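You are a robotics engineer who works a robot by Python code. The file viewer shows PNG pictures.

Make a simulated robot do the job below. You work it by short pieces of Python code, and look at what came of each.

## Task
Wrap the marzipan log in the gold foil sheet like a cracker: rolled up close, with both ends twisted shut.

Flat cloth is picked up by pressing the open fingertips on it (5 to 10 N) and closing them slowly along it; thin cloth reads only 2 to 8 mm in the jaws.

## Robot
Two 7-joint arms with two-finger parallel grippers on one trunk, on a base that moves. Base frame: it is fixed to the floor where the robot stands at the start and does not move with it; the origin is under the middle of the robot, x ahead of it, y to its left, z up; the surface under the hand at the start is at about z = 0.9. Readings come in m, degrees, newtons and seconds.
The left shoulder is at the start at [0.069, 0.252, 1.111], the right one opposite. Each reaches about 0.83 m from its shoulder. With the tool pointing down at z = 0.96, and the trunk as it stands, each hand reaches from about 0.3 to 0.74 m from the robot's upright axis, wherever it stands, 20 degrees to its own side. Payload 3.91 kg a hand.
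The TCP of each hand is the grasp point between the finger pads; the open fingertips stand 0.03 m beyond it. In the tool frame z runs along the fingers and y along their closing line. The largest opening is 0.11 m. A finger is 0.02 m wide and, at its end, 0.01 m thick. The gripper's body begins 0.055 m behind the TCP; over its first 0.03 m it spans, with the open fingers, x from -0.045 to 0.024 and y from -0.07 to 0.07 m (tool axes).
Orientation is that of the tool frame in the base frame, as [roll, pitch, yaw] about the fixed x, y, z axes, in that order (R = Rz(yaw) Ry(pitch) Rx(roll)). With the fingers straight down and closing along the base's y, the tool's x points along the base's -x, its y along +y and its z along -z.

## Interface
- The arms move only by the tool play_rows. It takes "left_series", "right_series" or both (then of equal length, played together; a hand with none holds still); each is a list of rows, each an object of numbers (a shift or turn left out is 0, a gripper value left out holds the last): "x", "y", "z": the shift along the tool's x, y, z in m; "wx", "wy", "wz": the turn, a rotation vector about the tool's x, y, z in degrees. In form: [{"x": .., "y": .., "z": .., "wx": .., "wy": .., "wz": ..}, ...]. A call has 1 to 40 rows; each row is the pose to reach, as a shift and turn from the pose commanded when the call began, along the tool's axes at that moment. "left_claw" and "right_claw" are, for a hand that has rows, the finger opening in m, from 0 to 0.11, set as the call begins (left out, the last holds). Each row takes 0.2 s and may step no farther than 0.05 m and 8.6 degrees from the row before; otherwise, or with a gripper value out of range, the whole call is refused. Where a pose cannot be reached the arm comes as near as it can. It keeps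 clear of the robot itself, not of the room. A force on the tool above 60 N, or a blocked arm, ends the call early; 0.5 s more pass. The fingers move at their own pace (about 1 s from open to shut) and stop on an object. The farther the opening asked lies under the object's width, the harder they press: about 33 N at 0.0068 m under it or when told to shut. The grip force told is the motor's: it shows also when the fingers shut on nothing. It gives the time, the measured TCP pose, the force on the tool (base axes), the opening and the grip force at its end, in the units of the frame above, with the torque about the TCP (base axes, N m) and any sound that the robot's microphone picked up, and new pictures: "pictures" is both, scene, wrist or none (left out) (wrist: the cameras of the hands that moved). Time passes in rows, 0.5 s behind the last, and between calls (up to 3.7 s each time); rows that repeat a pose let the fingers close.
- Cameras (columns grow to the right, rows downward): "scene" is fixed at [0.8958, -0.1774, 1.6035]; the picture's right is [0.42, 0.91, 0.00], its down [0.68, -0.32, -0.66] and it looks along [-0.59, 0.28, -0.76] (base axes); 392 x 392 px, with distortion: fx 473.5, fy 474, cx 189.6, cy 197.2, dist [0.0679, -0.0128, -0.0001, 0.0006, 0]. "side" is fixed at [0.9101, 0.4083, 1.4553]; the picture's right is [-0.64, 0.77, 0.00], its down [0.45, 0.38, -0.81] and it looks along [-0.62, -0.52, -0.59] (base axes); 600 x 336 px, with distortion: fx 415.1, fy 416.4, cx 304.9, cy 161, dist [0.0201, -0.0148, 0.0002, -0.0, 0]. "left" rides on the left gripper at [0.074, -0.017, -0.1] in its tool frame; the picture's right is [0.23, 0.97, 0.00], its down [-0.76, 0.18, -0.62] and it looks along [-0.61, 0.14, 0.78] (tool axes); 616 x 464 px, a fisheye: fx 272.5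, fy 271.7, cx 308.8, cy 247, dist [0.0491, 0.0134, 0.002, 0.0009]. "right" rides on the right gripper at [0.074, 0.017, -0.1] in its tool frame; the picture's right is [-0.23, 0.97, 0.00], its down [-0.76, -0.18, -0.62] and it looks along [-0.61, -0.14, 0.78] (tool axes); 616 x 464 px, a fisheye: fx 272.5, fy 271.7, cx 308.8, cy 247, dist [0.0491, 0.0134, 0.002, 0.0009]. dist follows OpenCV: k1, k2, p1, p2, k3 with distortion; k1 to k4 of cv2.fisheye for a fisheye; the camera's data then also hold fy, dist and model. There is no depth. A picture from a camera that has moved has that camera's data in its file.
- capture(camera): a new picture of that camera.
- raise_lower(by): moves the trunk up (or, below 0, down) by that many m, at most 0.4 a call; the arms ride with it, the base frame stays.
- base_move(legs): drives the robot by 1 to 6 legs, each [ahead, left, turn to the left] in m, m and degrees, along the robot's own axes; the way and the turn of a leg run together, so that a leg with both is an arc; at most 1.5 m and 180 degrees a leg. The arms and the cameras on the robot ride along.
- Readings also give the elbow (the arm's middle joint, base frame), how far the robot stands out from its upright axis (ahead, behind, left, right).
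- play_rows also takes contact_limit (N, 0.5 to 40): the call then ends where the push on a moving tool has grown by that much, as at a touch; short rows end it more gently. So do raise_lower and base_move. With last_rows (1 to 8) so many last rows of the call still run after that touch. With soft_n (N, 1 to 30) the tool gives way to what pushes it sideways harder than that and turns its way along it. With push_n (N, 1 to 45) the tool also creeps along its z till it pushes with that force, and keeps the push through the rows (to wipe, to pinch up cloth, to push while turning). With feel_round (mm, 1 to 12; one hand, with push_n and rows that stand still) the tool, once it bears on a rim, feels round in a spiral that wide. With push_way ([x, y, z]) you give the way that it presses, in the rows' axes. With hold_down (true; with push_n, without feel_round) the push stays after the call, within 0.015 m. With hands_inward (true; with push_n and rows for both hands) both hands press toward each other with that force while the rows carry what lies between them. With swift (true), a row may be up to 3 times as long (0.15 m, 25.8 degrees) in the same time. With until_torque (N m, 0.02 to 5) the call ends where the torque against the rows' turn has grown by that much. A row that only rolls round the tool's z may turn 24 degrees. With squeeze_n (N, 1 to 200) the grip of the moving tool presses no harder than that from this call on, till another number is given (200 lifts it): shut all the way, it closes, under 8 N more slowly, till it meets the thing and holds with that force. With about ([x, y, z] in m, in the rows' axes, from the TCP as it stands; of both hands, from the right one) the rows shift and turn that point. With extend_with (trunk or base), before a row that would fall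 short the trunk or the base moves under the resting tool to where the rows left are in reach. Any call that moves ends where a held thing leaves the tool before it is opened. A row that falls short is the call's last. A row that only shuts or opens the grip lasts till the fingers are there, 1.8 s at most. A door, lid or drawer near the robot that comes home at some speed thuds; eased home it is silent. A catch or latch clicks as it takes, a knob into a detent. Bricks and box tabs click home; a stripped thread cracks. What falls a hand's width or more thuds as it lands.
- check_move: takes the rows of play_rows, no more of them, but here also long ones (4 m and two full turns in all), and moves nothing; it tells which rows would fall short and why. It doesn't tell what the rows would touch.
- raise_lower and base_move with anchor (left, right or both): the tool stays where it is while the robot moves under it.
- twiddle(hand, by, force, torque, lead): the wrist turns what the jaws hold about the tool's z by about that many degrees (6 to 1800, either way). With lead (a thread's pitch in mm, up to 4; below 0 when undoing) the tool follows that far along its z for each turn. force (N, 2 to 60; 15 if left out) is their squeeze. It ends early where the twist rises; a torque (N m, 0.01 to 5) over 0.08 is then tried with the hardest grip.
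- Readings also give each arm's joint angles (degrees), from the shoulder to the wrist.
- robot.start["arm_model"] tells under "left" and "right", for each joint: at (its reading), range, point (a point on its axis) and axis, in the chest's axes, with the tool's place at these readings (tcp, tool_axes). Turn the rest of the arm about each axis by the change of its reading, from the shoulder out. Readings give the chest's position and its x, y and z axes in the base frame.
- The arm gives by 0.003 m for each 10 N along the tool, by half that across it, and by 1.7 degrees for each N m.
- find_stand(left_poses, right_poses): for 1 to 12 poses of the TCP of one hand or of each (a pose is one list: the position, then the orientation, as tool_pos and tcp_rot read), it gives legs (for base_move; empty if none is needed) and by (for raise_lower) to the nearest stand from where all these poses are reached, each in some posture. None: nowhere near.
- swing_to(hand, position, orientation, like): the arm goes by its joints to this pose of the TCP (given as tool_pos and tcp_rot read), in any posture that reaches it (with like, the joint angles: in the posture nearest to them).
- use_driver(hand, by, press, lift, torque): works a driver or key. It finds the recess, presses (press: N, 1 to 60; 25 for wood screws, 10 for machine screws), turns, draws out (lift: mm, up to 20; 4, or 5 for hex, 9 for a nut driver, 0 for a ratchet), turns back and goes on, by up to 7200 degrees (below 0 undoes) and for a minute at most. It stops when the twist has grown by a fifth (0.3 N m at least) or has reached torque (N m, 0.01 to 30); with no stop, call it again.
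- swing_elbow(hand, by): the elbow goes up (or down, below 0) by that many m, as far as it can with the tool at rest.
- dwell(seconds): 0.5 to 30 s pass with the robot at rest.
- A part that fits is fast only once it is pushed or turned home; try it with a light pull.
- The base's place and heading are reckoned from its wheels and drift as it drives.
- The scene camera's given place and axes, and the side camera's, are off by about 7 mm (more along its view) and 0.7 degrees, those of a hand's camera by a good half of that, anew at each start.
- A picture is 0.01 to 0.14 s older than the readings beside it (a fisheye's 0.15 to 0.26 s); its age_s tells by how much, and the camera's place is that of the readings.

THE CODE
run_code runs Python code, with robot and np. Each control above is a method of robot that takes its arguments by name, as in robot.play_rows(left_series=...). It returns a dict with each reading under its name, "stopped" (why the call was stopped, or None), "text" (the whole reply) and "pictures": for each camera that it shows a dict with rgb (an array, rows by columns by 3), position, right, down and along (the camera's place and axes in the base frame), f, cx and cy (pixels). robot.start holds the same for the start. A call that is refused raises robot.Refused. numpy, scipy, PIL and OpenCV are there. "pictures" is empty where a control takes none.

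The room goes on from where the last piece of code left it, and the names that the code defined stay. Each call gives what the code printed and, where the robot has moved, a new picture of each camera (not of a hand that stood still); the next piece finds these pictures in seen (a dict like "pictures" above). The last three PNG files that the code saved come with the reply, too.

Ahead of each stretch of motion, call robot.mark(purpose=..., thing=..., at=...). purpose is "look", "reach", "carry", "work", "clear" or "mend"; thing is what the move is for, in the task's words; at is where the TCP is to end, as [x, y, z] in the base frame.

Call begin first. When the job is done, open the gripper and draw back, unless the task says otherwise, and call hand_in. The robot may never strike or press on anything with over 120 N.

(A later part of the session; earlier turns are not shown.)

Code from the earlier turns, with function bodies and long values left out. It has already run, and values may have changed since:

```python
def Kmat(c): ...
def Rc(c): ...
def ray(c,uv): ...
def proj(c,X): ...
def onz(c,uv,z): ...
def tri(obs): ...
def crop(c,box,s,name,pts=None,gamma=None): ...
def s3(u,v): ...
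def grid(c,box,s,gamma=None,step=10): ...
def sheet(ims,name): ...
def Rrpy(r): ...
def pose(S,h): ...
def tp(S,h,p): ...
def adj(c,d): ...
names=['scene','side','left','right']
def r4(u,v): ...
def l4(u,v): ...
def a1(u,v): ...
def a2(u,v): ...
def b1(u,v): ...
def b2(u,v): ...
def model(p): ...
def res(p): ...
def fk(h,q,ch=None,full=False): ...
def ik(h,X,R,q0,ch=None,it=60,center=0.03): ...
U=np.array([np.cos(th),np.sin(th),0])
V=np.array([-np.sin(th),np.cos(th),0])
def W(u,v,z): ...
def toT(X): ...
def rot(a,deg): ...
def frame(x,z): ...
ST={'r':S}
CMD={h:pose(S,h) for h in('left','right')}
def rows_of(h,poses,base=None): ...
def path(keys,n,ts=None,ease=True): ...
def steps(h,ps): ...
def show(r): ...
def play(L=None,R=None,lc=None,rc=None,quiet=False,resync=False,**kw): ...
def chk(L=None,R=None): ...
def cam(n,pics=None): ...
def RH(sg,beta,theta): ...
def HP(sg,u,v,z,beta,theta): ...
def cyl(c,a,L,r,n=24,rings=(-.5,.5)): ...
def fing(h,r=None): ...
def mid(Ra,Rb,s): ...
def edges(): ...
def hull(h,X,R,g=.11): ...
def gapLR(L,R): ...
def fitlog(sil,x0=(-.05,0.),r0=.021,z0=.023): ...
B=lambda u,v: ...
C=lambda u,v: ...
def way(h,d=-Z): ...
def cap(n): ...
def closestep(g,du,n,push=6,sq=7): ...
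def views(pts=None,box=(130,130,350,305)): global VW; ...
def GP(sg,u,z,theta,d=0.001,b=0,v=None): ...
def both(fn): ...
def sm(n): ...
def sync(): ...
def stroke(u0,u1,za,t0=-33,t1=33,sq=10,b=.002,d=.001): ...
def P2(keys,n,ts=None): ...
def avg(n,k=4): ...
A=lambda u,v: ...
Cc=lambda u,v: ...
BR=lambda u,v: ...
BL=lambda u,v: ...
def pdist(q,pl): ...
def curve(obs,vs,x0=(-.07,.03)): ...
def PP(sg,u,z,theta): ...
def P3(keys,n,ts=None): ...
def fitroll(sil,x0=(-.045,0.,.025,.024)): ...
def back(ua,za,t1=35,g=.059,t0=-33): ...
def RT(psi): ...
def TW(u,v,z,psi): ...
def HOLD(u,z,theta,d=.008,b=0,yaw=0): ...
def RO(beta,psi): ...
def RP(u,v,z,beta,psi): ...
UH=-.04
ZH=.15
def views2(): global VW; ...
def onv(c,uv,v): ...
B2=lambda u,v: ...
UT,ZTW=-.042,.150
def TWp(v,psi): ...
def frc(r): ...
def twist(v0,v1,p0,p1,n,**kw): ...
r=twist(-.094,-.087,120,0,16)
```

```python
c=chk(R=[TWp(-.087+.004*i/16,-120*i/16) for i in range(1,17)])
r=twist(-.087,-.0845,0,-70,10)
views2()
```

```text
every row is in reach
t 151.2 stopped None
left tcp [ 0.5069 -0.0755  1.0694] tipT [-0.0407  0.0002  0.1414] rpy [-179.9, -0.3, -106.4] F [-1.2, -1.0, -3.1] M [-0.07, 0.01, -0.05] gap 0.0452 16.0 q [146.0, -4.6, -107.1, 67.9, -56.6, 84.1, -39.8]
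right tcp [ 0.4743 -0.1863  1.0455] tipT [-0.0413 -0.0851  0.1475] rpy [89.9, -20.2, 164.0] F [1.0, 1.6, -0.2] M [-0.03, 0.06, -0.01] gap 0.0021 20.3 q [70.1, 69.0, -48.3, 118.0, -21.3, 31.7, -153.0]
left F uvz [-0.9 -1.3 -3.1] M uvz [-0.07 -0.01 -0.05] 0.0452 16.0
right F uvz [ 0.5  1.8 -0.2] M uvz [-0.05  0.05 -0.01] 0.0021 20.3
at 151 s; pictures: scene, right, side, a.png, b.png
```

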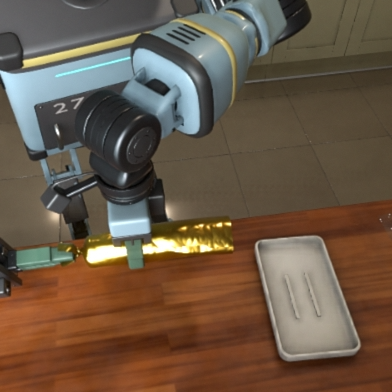

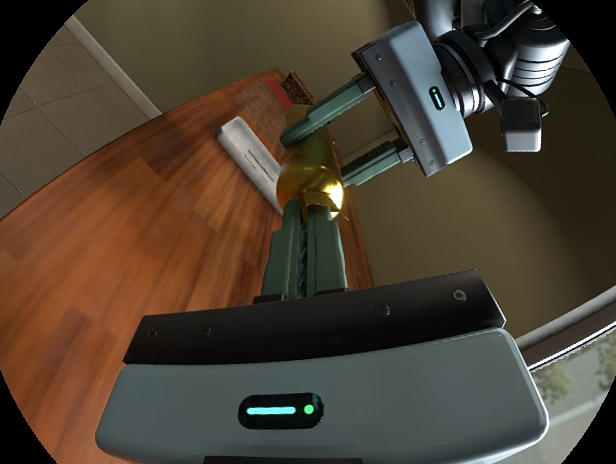

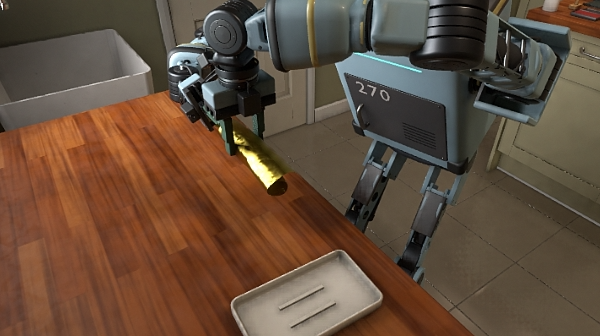

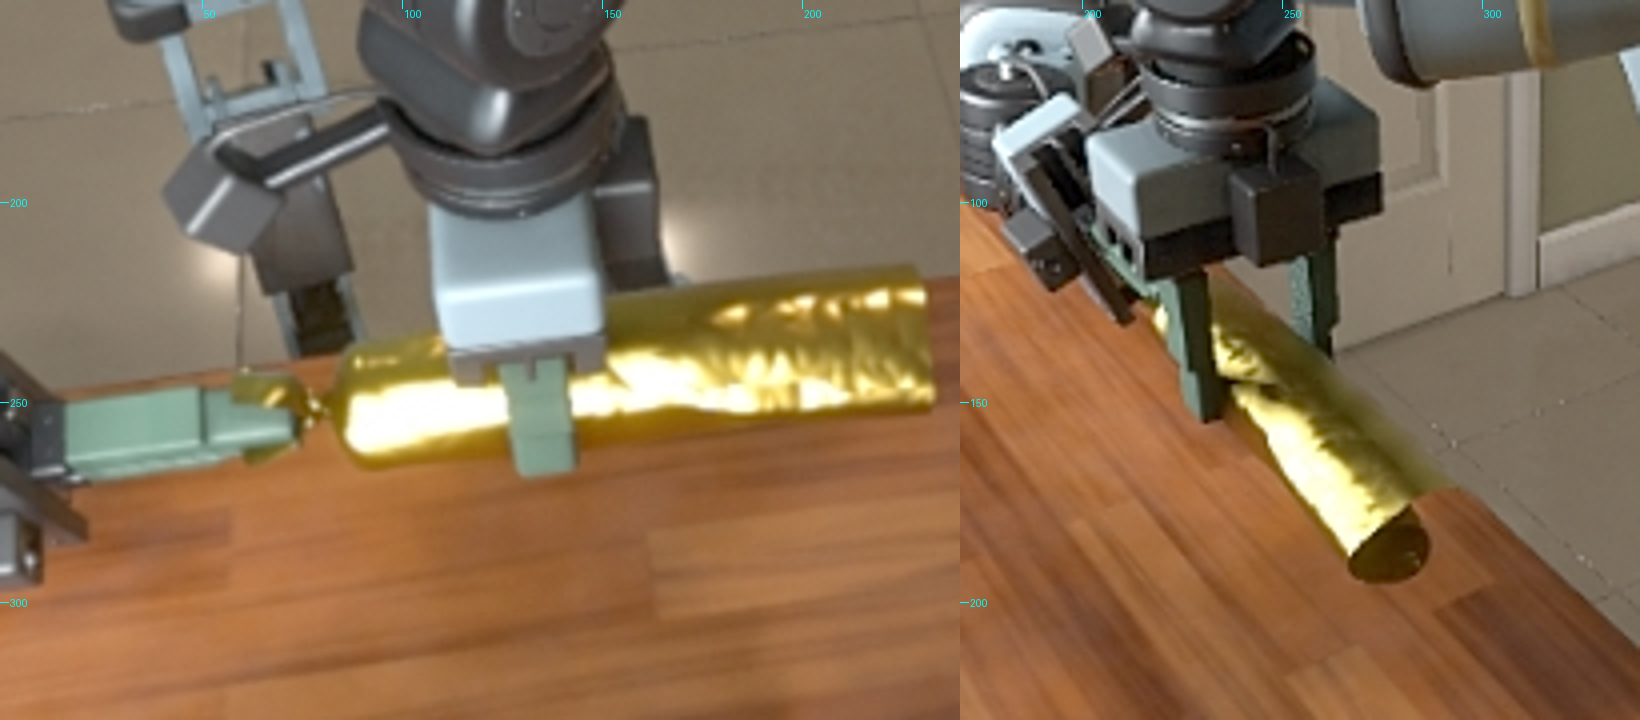

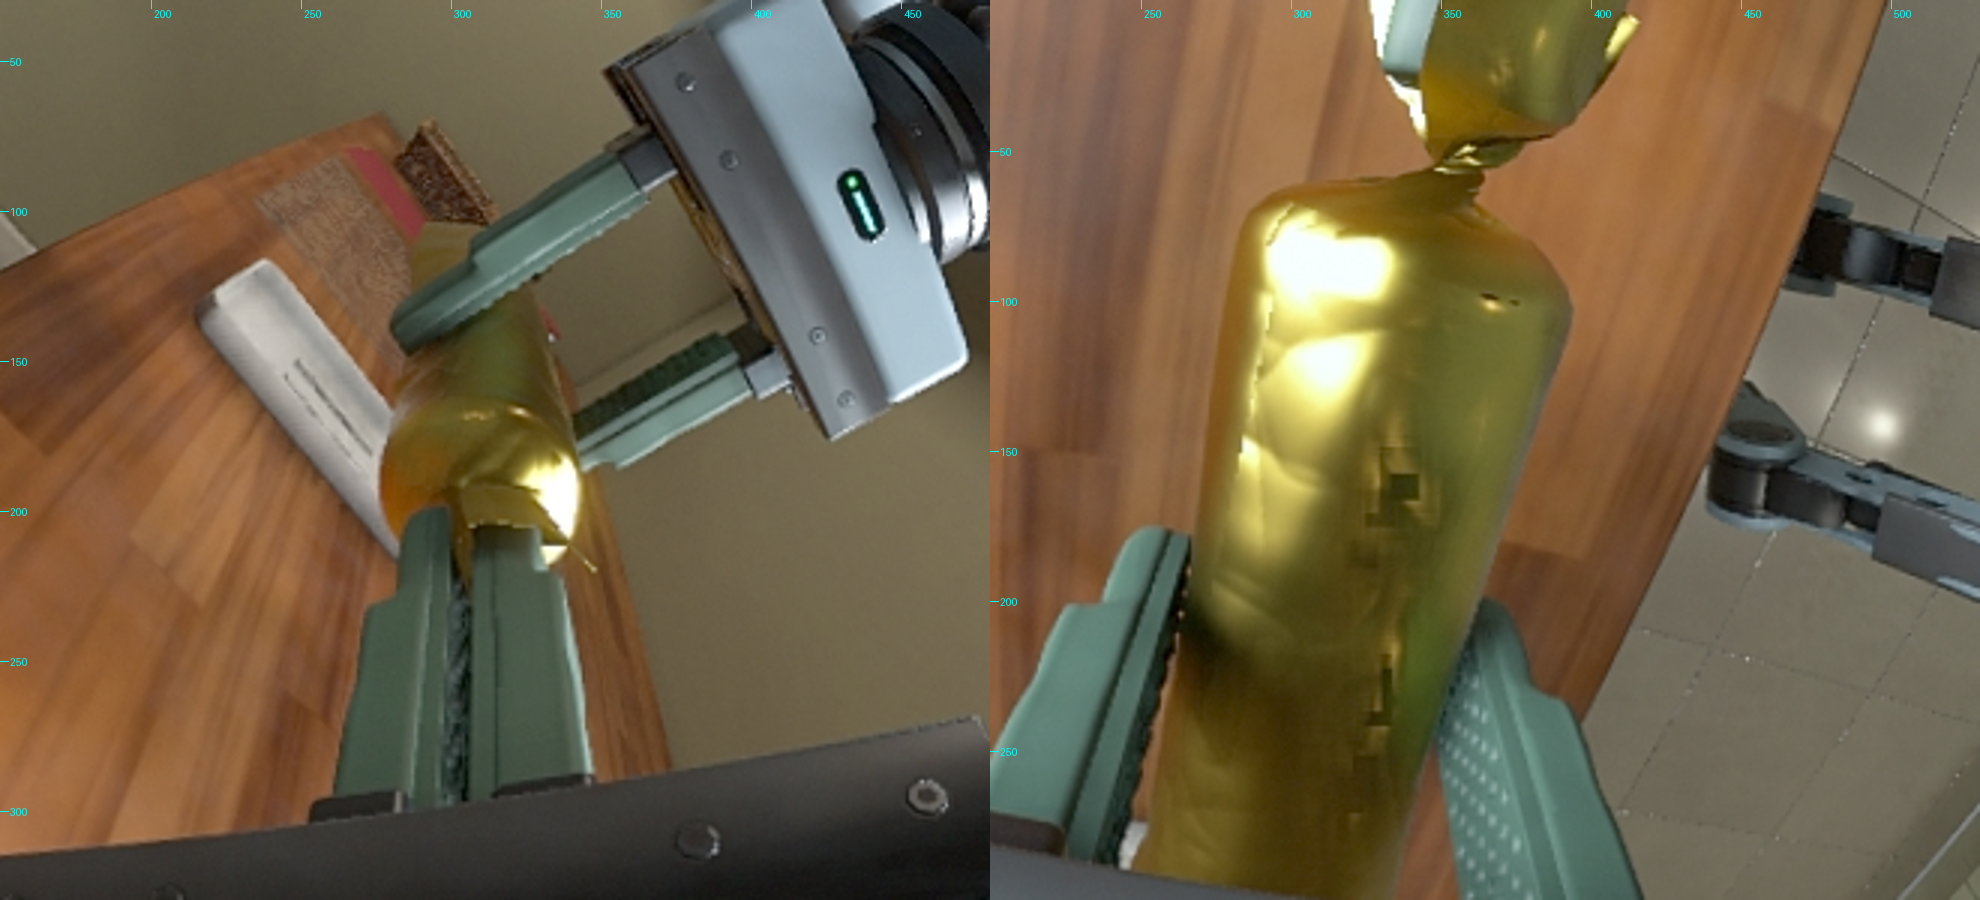

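```python
print(r['right_elbow'],toT(r['right_elbow']))
r=twist(-.0845,-.084,-70,-88,3); print(r['right_elbow'],toT(r['right_elbow']))
VW0={n:cap(n) for n in names}
```

```text
[0.1755, -0.5545, 1.0372] [-0.226  -0.5518  0.1392]
t 152.2 stopped None
left tcp [ 0.5068 -0.0756  1.0697] tipT [-0.0407  0.0001  0.1417] rpy [-179.8, -0.3, -106.5] F [-1.0, -1.9, -2.1] M [-0.11, 0.02, -0.06] gap 0.0452 15.7 q [146.1, -4.6, -107.1, 67.9, -56.6, 84.1, -39.8]
right tcp [ 0.4739 -0.1848  1.0479] tipT [-0.042  -0.0838  0.15  ] rpy [89.9, -2.2, 163.7] F [1.2, 1.6, -0.7] M [0.01, 0.05, -0.04] gap 0.0021 19.5 q [63.4, 66.4, -39.4, 118.4, -29.4, 32.8, -163.8]
left F uvz [-0.4 -2.1 -2.1] M uvz [-0.11 -0.01 -0.06] 0.0452 15.7
right F uvz [ 0.7  1.9 -0.7] M uvz [-0.    0.05 -0.04] 0.0021 19.5
[0.1723, -0.5477, 1.0152] [-0.231  -0.5462  0.1172]
at 152 s; pictures: scene, right, side
```

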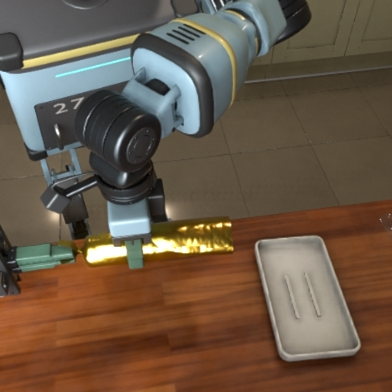

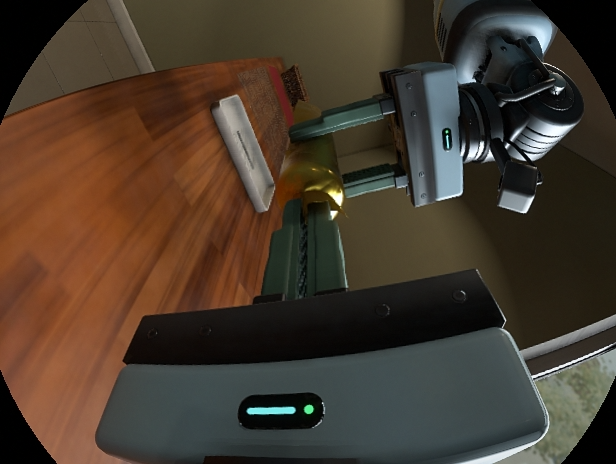

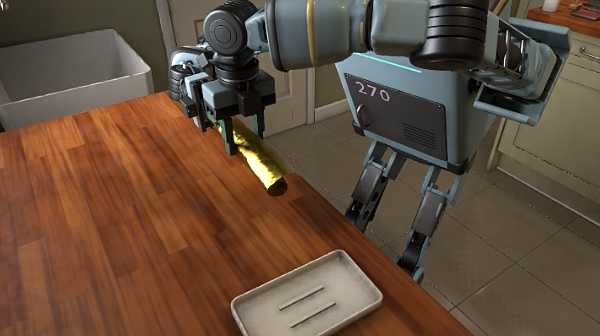

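```python
robot.mark(purpose='clear',thing='right end of the foil',at=[float(x) for x in TWp(-.175,-88)[0]])
r=play(R=[TWp(-.084,-88)]+path([CMD['right'],TWp(-.135,-88)],6),rc=.011); frc(r)
views2()
sheet([grid(VW0['right'],(250,130,370,250),7,.55,50),grid(VW['right'],(250,110,370,230),7,.55,50)],'c.png')
```

```text
t 154.3 stopped None
left tcp [ 0.5075 -0.0761  1.0673] tipT [-0.0399 -0.0002  0.1393] rpy [-179.9, -0.3, -106.2] F [-0.2, -0.4, -1.9] M [-0.03, 0.01, 0.0] gap 0.0452 15.7 q [146.1, -4.7, -107.1, 67.8, -56.6, 84.2, -39.8]
right tcp [ 0.4582 -0.2333  1.0494] tipT [-0.0436 -0.1347  0.1515] rpy [89.9, -2.2, 163.7] F [-0.1, -0.3, 0.1] M [-0.01, 0.01, -0.03] gap 0.0106 0.0 q [45.7, 68.4, -18.8, 117.6, -29.0, 41.7, -163.5]
left F uvz [-0.1 -0.4 -1.9] M uvz [-0.03  0.    0.  ] 0.0452 15.7
right F uvz [-0.  -0.3  0.1] M uvz [-0.01  0.01 -0.03] 0.0106 0.0
at 154 s; pictures: scene, right, side, a.png, b.png, c.png
```

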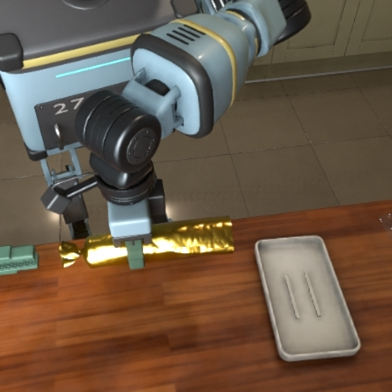

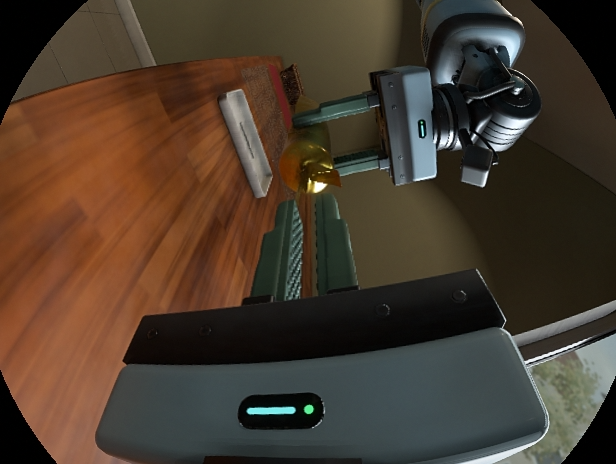

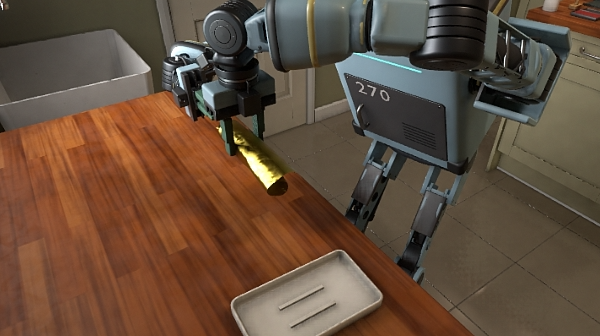

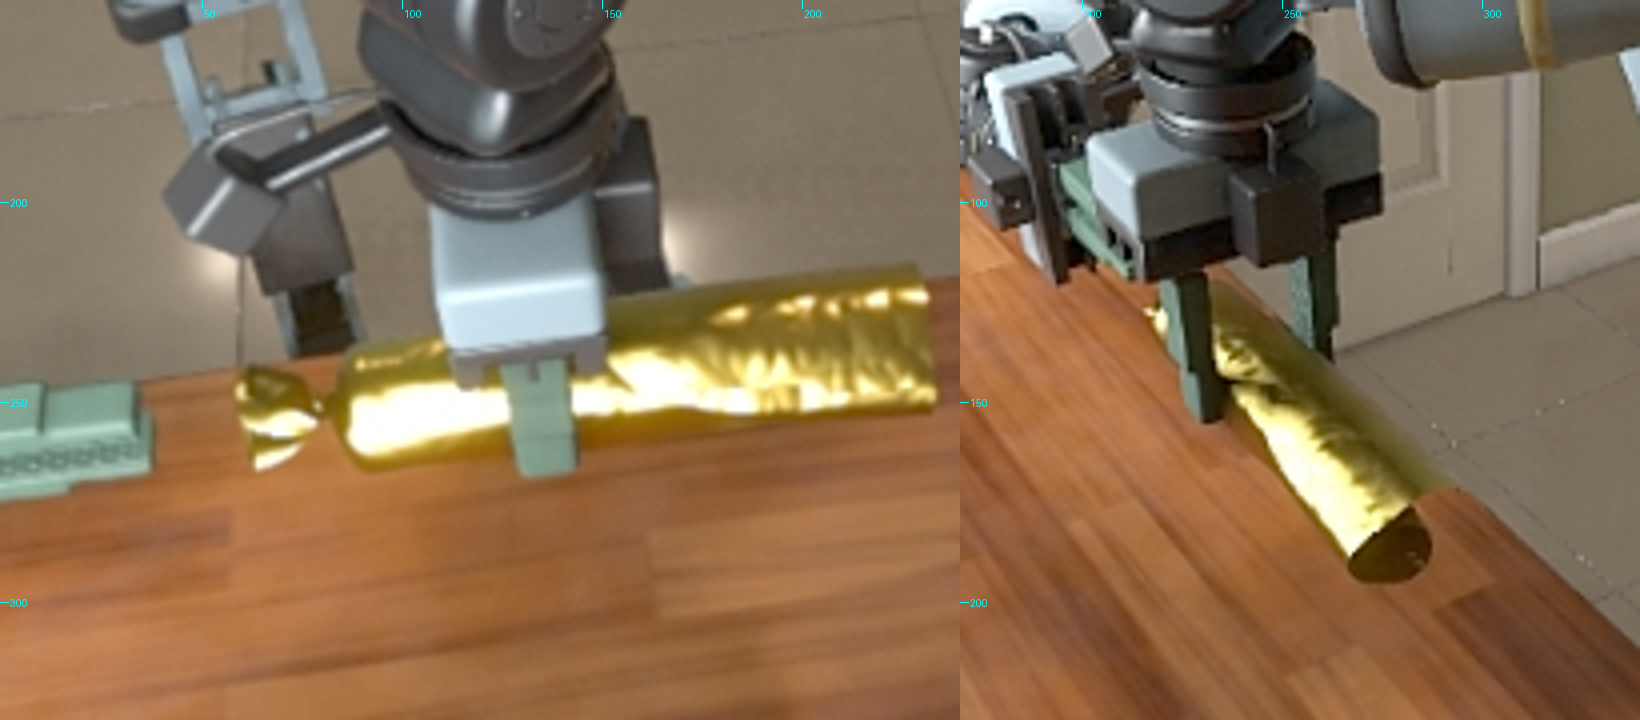

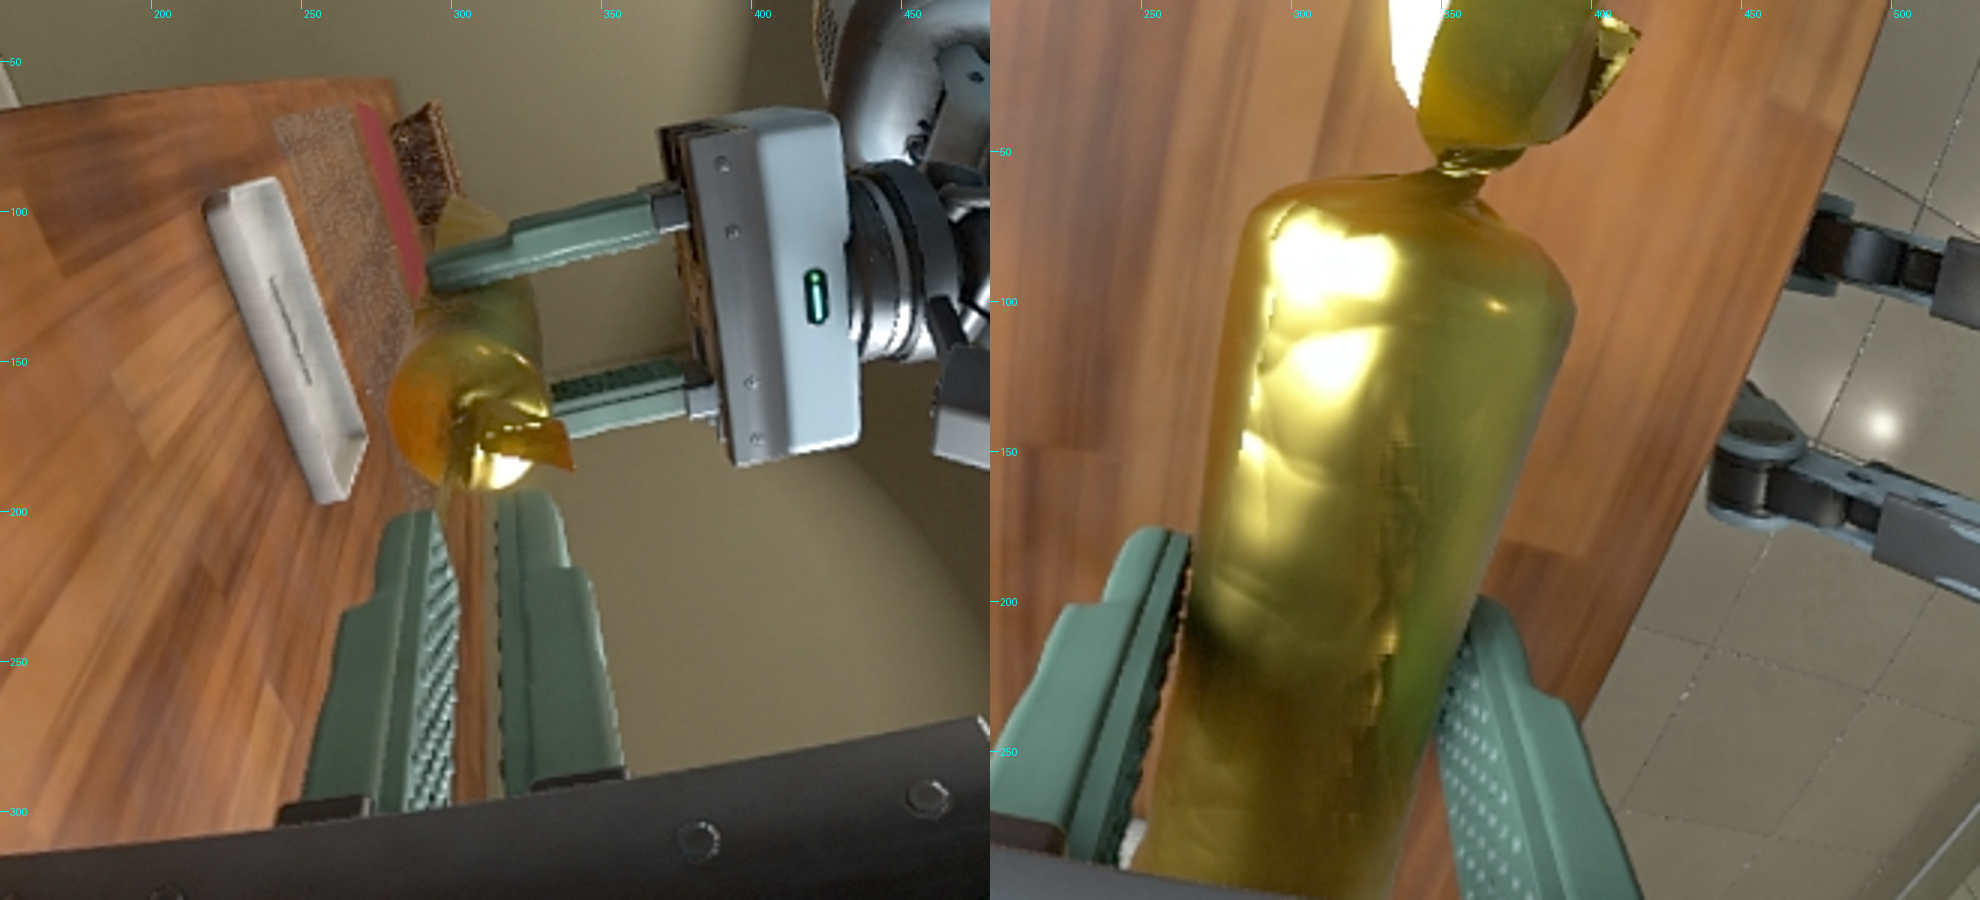

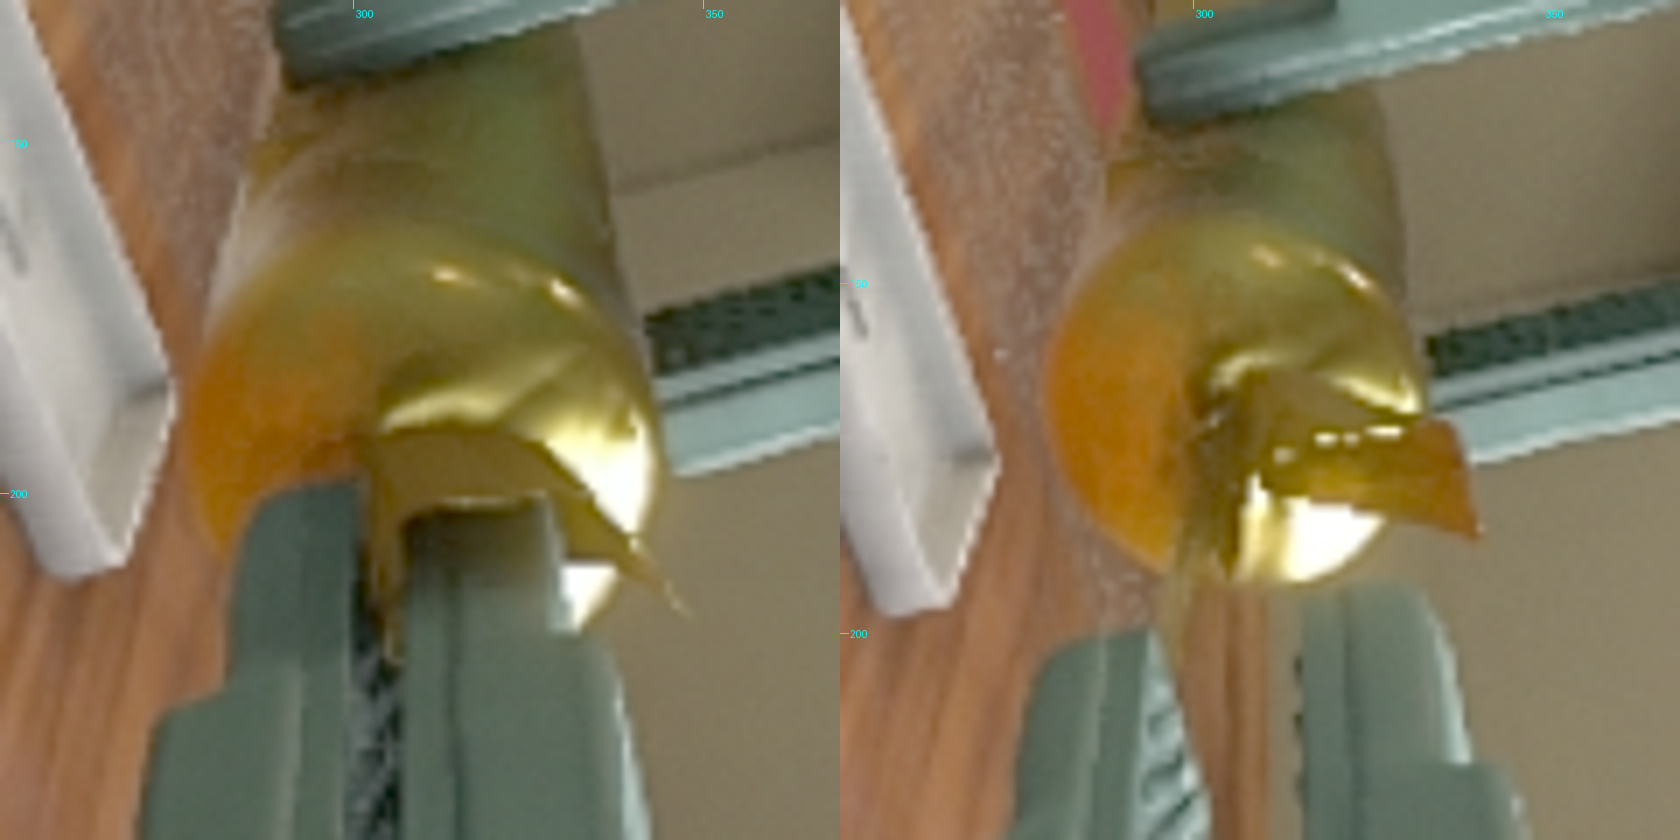

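```python
print(r['right_elbow'],toT(r['right_elbow']))
n=30
L=[HOLD(UH,ZH,0,yaw=180*s) for s in sm(n)]
Rr=[TWp(-.135-.045*min(1,s*2.5),-88+118*min(1,s*1.6)) for s in sm(n)]
print(steps('left',L),steps('right',Rr),gapLR(L,Rr).min()); c=chk(L,Rr)
if 'every row' in c['text']:
    robot.mark(purpose='carry',thing='rolled log',at=[float(x) for x in L[-1][0]])
    r=play(L,Rr,rc=.085); print(r['right_elbow'])
    views2()
```

```text
[0.1348, -0.5611, 1.0054] [-0.2633 -0.5695  0.1074]
(np.float64(0.0), np.float64(7.941333333333337)) (np.float64(0.004768333333333297), np.float64(8.329576296296295)) 0.060756983380967446
every row is in reach
t 160.6 stopped None
left tcp [ 0.5077 -0.0776  1.0693] tipT [-0.0392 -0.0016  0.1413] rpy [179.7, 0.3, 73.6] F [-0.4, -0.6, -1.6] M [-0.04, 0.0, -0.03] gap 0.0452 16.0 q [151.8, -7.1, -116.5, 67.7, -46.5, 78.8, 135.8]
right tcp [ 0.4464 -0.2781  1.0464] tipT [-0.0425 -0.1811  0.1485] rpy [-89.6, -59.8, -16.5] F [0.2, 0.3, 0.3] M [0.04, 0.02, -0.05] gap 0.0849 0.1 q [48.7, 82.5, -30.1, 114.7, -4.9, 45.6, -67.2]
[0.1108, -0.5778, 1.0805]
at 161 s; pictures: scene, right, left, side, a.png, b.png
```

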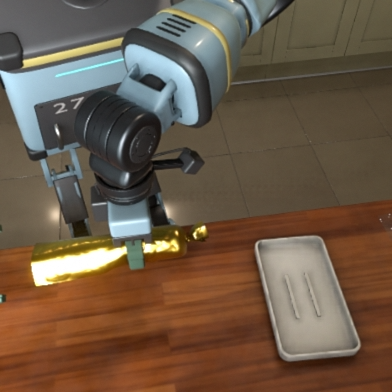

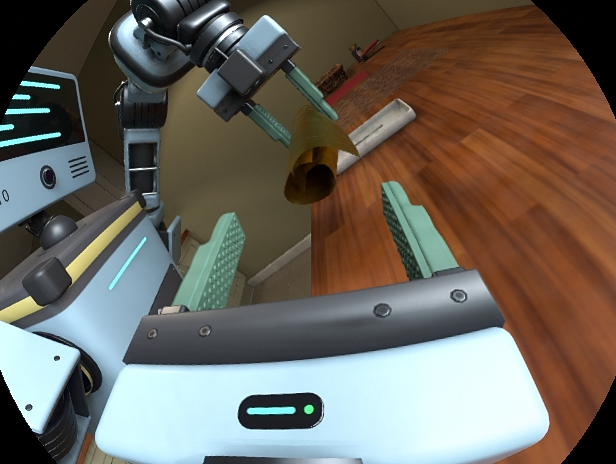

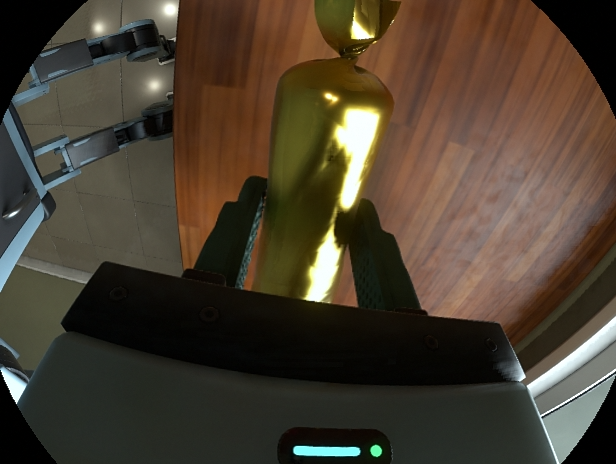

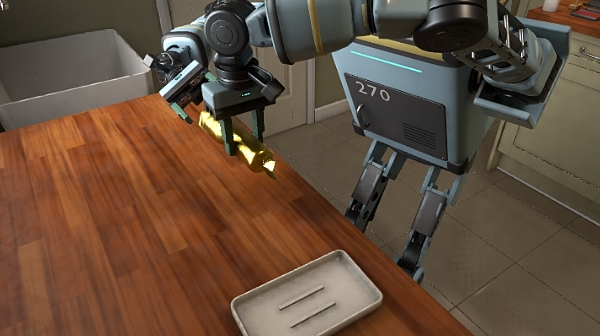

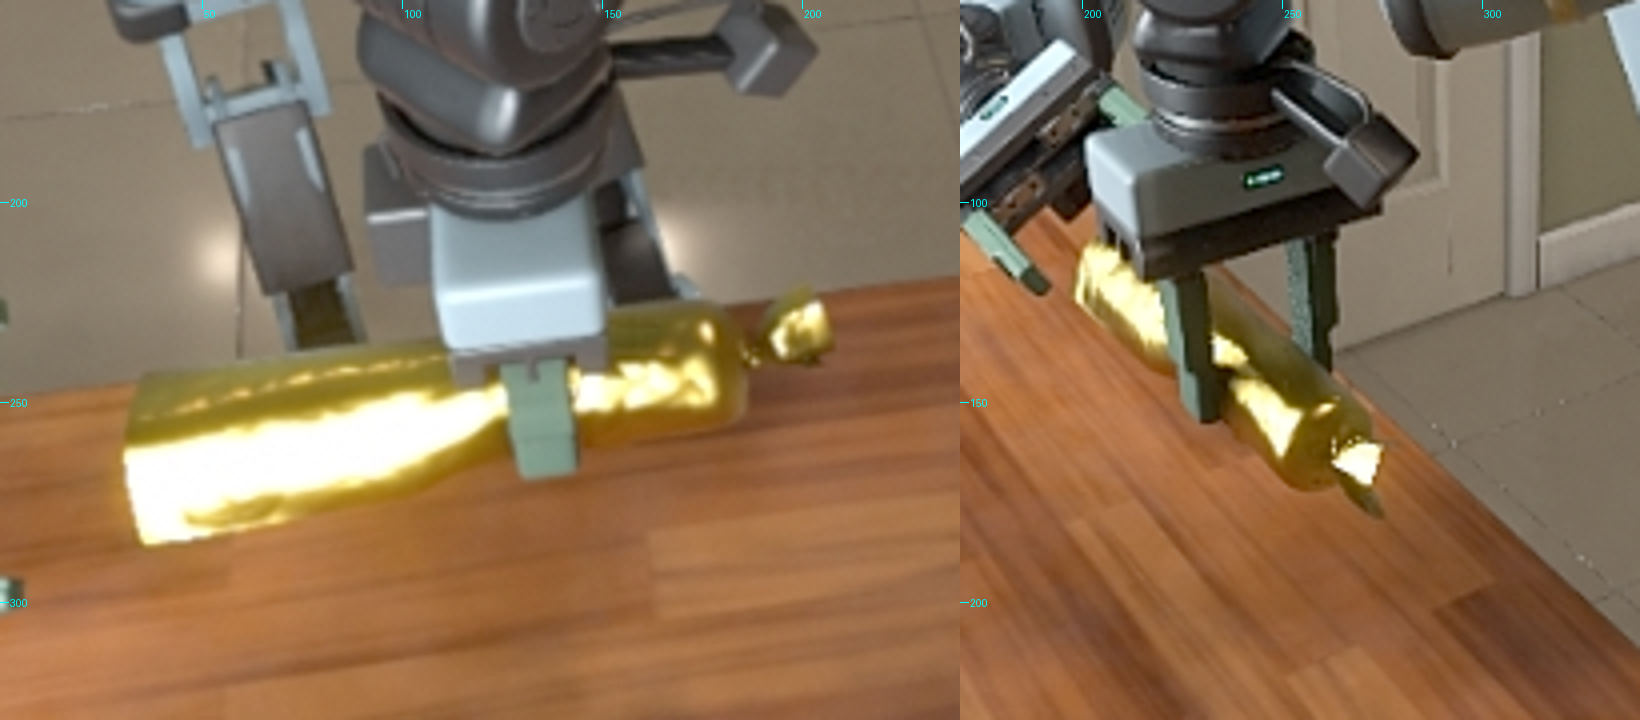

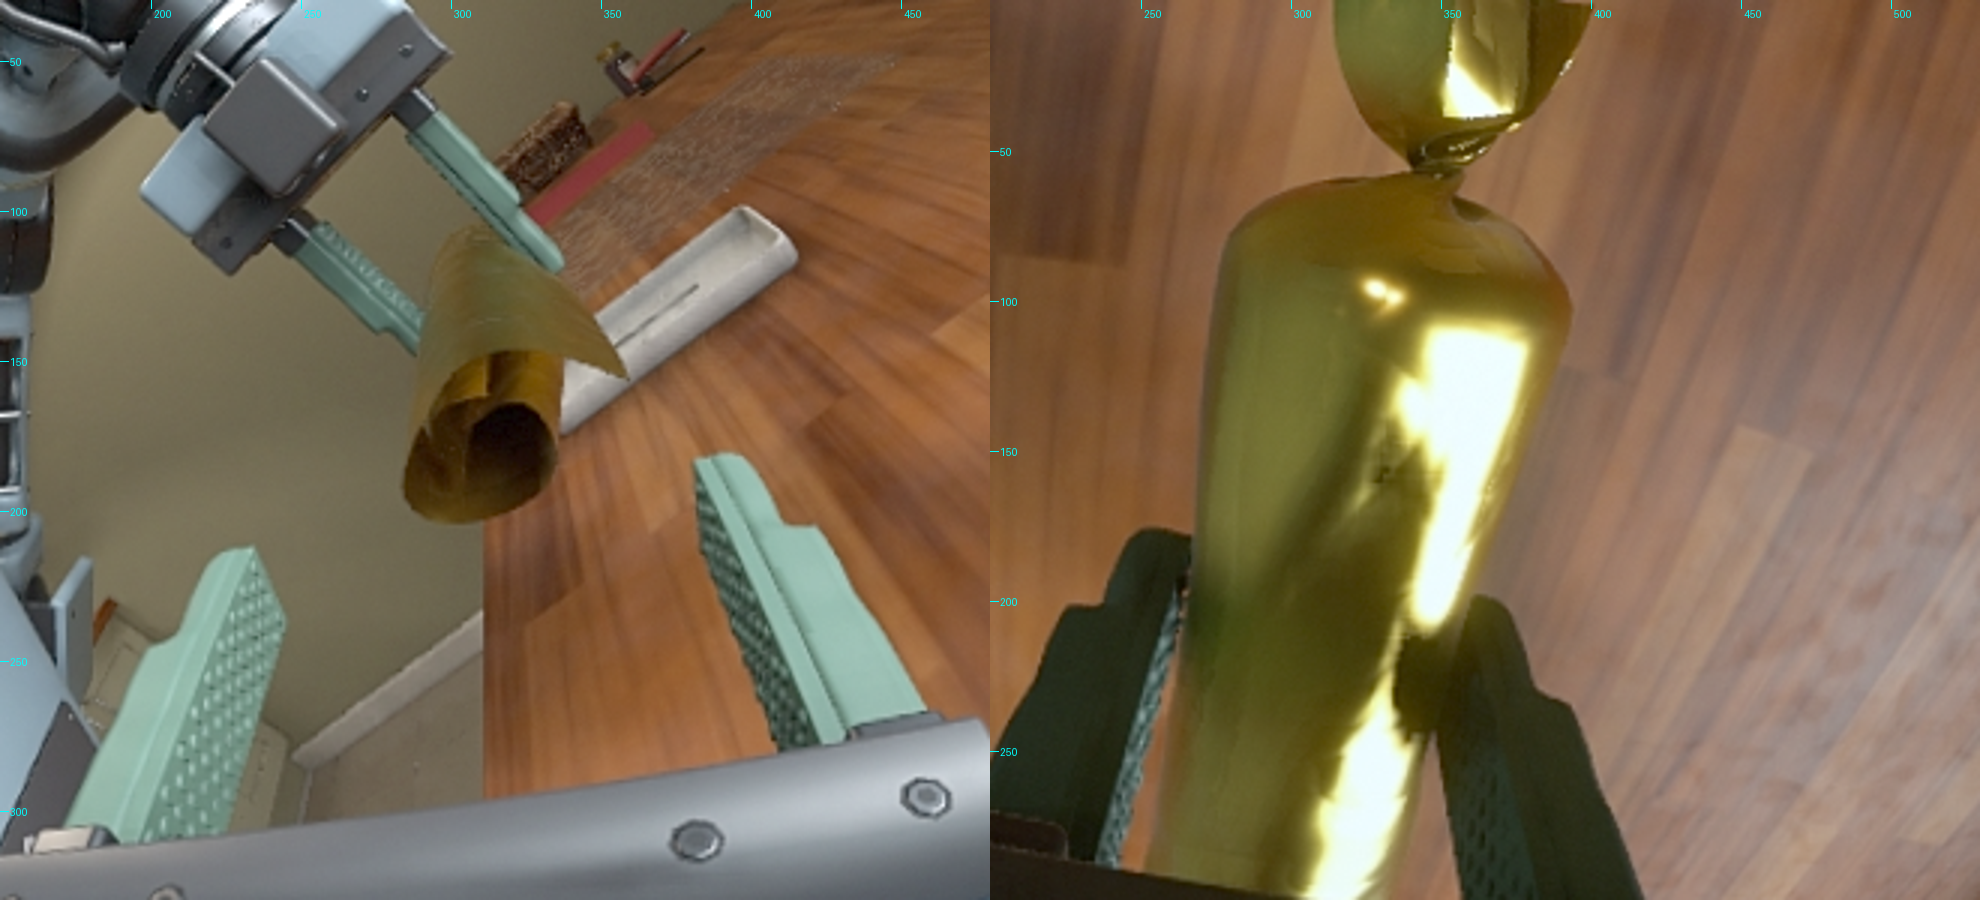

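```python
views2()
for p in [(630,380),(403,490),(470,523),(555,460),(560,355),(490,352),(430,400)]:
    print(p, np.round(onv(VW['right'],B2(*p),-.14),4))
```

```text
(630, 380) [-0.0034 -0.14    0.1405]
(403, 490) [-0.0605 -0.14    0.1553]
(470, 523) [-0.0552 -0.14    0.1377]
(555, 460) [-0.0289 -0.14    0.1366]
(560, 355) [-0.0114 -0.14    0.1554]
(490, 352) [-0.0222 -0.14    0.1663]
(430, 400) [-0.0397 -0.14    0.1672]
at 161 s; pictures: a.png, b.png
```

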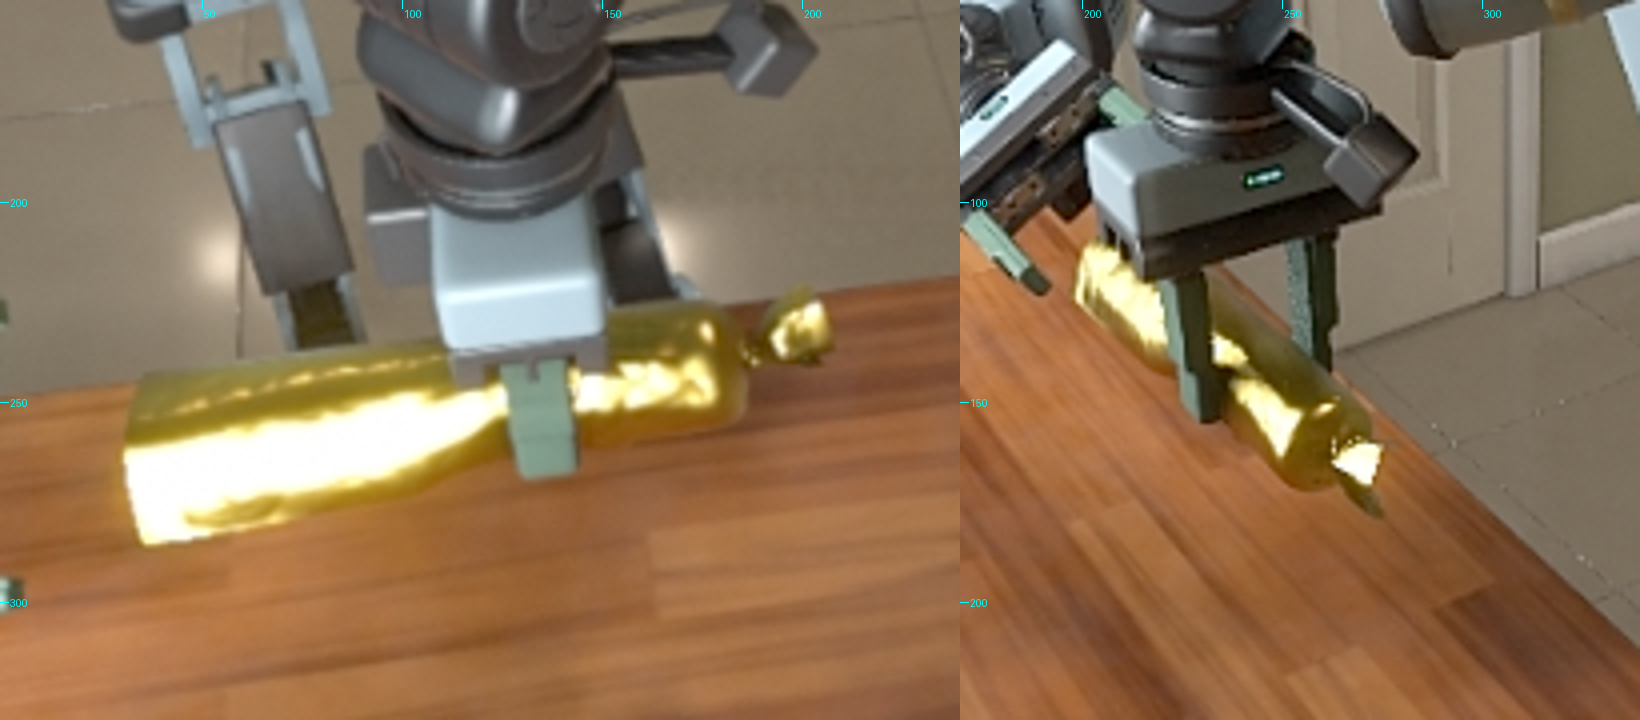

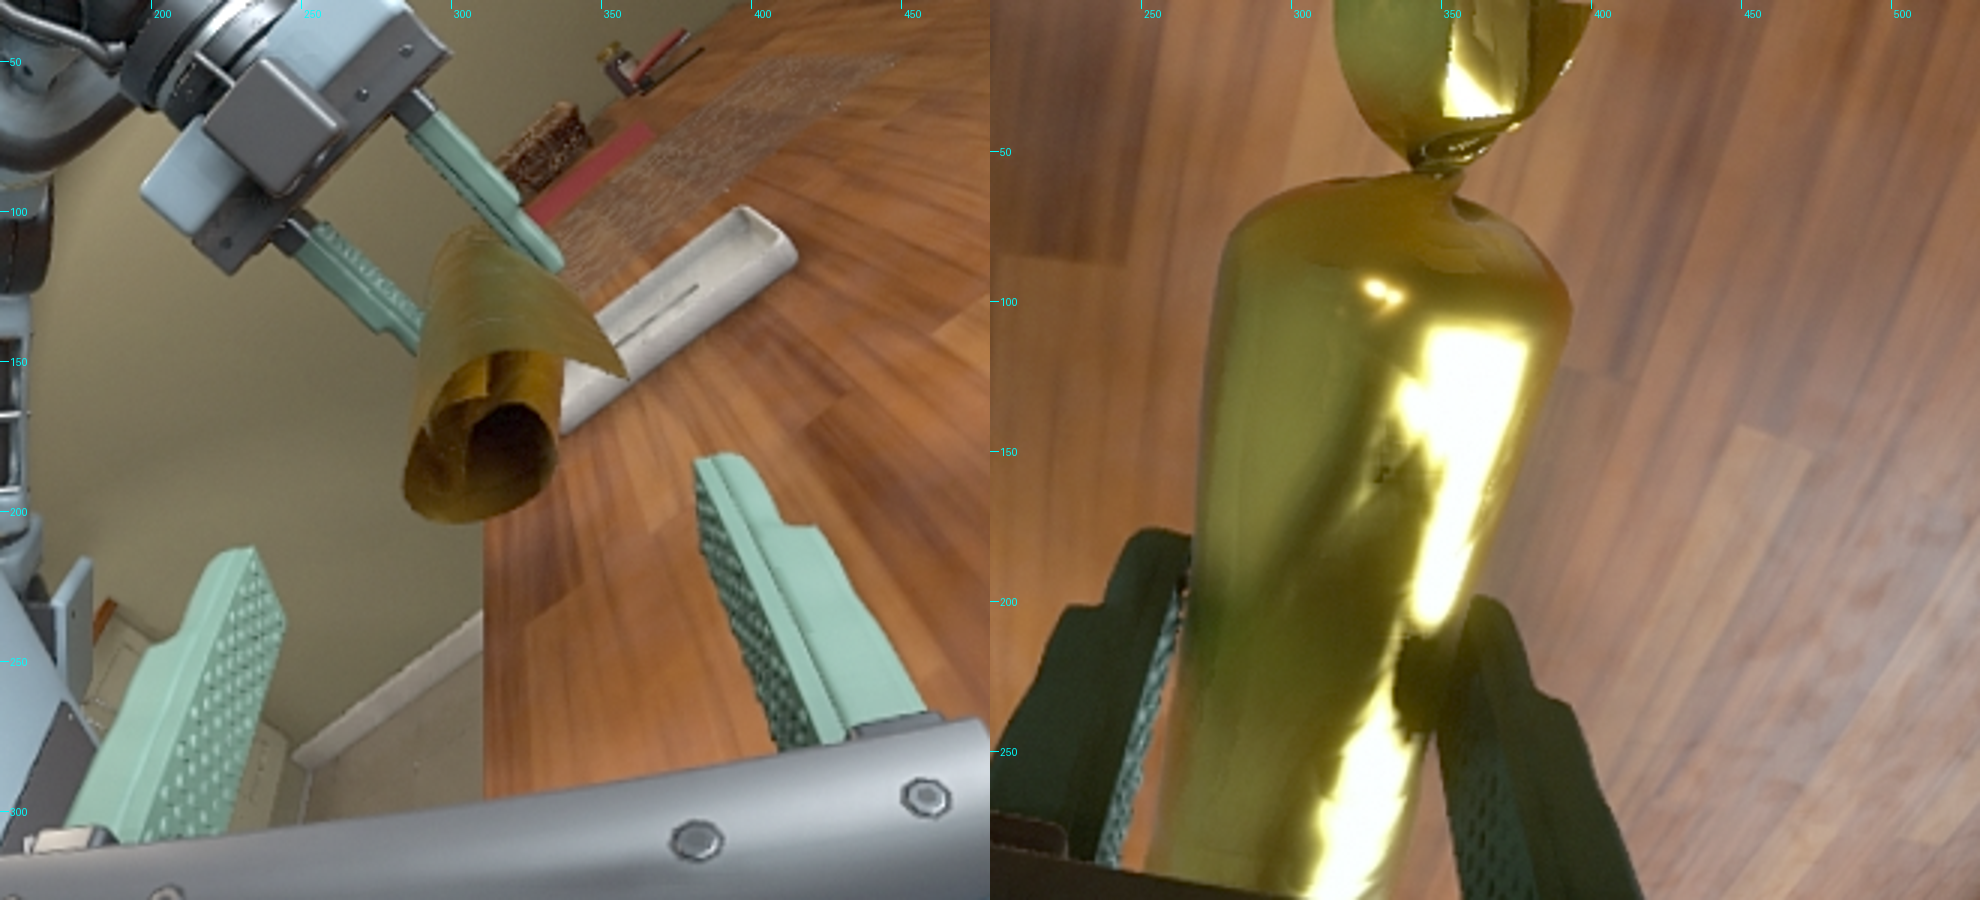

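```python
for psi in (30,-60):
    X,R=TWp(-.106,psi)
    print(psi,'closing dir (u,v,z)',np.round([R[:,1]@U,R[:,1]@V,R[2,1]],3),'x',np.round([R[:,0]@U,R[:,0]@V,R[2,0]],3))
print(CMD['right'][0], ST['r'].keys())
print(ST['r']['text'])
```

```text
30 closing dir (u,v,z) [ 0.866 -0.    -0.5  ] x [0.5   0.    0.866]
-60 closing dir (u,v,z) [ 0.5   -0.     0.866] x [-0.866  0.     0.5  ]
[ 0.4472 -0.2772  1.048 ] dict_keys(['stopped', 'text', 'time_s', 'left_tool_pos', 'left_tcp_rot', 'left_contact_force', 'left_moment', 'left_finger_gap', 'left_gripper_force', 'left_joint angles', 'left_elbow', 'right_tool_pos', 'right_tcp_rot', 'right_contact_force', 'right_moment', 'right_finger_gap', 'right_gripper_force', 'right_joint angles', 'right_elbow', "left joints allow a turn about the tool's z of", "right joints allow a turn about the tool's z of", 'trunk travel left (down, up)', 'robot x, y, heading', 'stands out', 'chest position', 'chest axes', 'pictures'])
time_s: 160.6
left_tool_pos: [0.5077, -0.0776, 1.0693]
left_tcp_rot: [179.7, 0.3, 73.6]
left_contact_force: [-0.4, -0.6, -1.6]
left_moment: [-0.04, 0.0, -0.03]
left_finger_gap: 0.0452
left_gripper_force: 16.0
left_joint angles: [151.8, -7.1, -116.5, 67.7, -46.5, 78.8, 135.8]
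left_elbow: [0.3462, 0.1832, 1.2934]
right_tool_pos: [0.4464, -0.2781, 1.0464]
right_tcp_rot: [-89.6, -59.8, -16.5]
right_contact_force: [0.2, 0.3, 0.3]
right_moment: [0.04, 0.02, -0.05]
right_finger_gap: 0.0849
right_gripper_force: 0.1
right_joint angles: [48.7, 82.5, -30.1, 114.7, -4.9, 45.6, -67.2]
right_elbow: [0.1108, -0.5778, 1.0805]
left joints allow a turn about the tool's z of: [310.0, -40.0]
right joints allow a turn about the tool's z of: [240.0, -160.0]
trunk travel left (down, up): [-0.389, 0.126]
robot x, y, heading: [-0.0004, -0.0009, 0.0]
stands out: [0.568, 0.295, 0.313, 0.65]
chest position: [0.0484, -0.0009, 1.134]
chest axes: [[0.8845, 0.0, -0.4665], [0.0, 1.0, 0.0001], [0.4665, -0.0001, 0.8845]]
at 161 s; pictures: none, as the robot has not moved
```

```python
UT0,ZT0=UT,ZTW
ps=[]
for s in sm(8):
    ps.append(RP(UT0+(-.039-UT0)*s,-.18+(-.104+.18)*s,ZT0+(.151-ZT0)*s,90,30-8*s))
UT,ZTW=-.039,.151
robot.mark(purpose='reach',thing='open end of the gold foil tube',at=[float(x) for x in ps[-1][0]])
r=play(R=ps,rc=.096); frc(r)
views2()
```

```text
t 162.6 stopped None
left tcp [ 0.5078 -0.0776  1.0689] tipT [-0.0391 -0.0016  0.1409] rpy [179.7, 0.3, 73.5] F [0.3, -0.3, -2.8] M [0.0, 0.0, -0.02] gap 0.0452 16.6 q [151.8, -7.1, -116.5, 67.7, -46.5, 78.8, 135.7]
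right tcp [ 0.4692 -0.2056  1.0494] tipT [-0.0408 -0.1051  0.1513] rpy [-90.5, -67.8, -15.6] F [-0.3, -0.6, -0.9] M [0.0, 0.01, 0.0] gap 0.0961 0.1 q [62.4, 70.1, -39.0, 117.5, -23.2, 35.5, -58.8]
left F uvz [ 0.4 -0.2 -2.8] M uvz [ 0.    0.   -0.02] 0.0452 16.6
right F uvz [-0.1 -0.7 -0.9] M uvz [-0.    0.01  0.  ] 0.0961 0.1
at 163 s; pictures: scene, right, side, a.png, b.png
```

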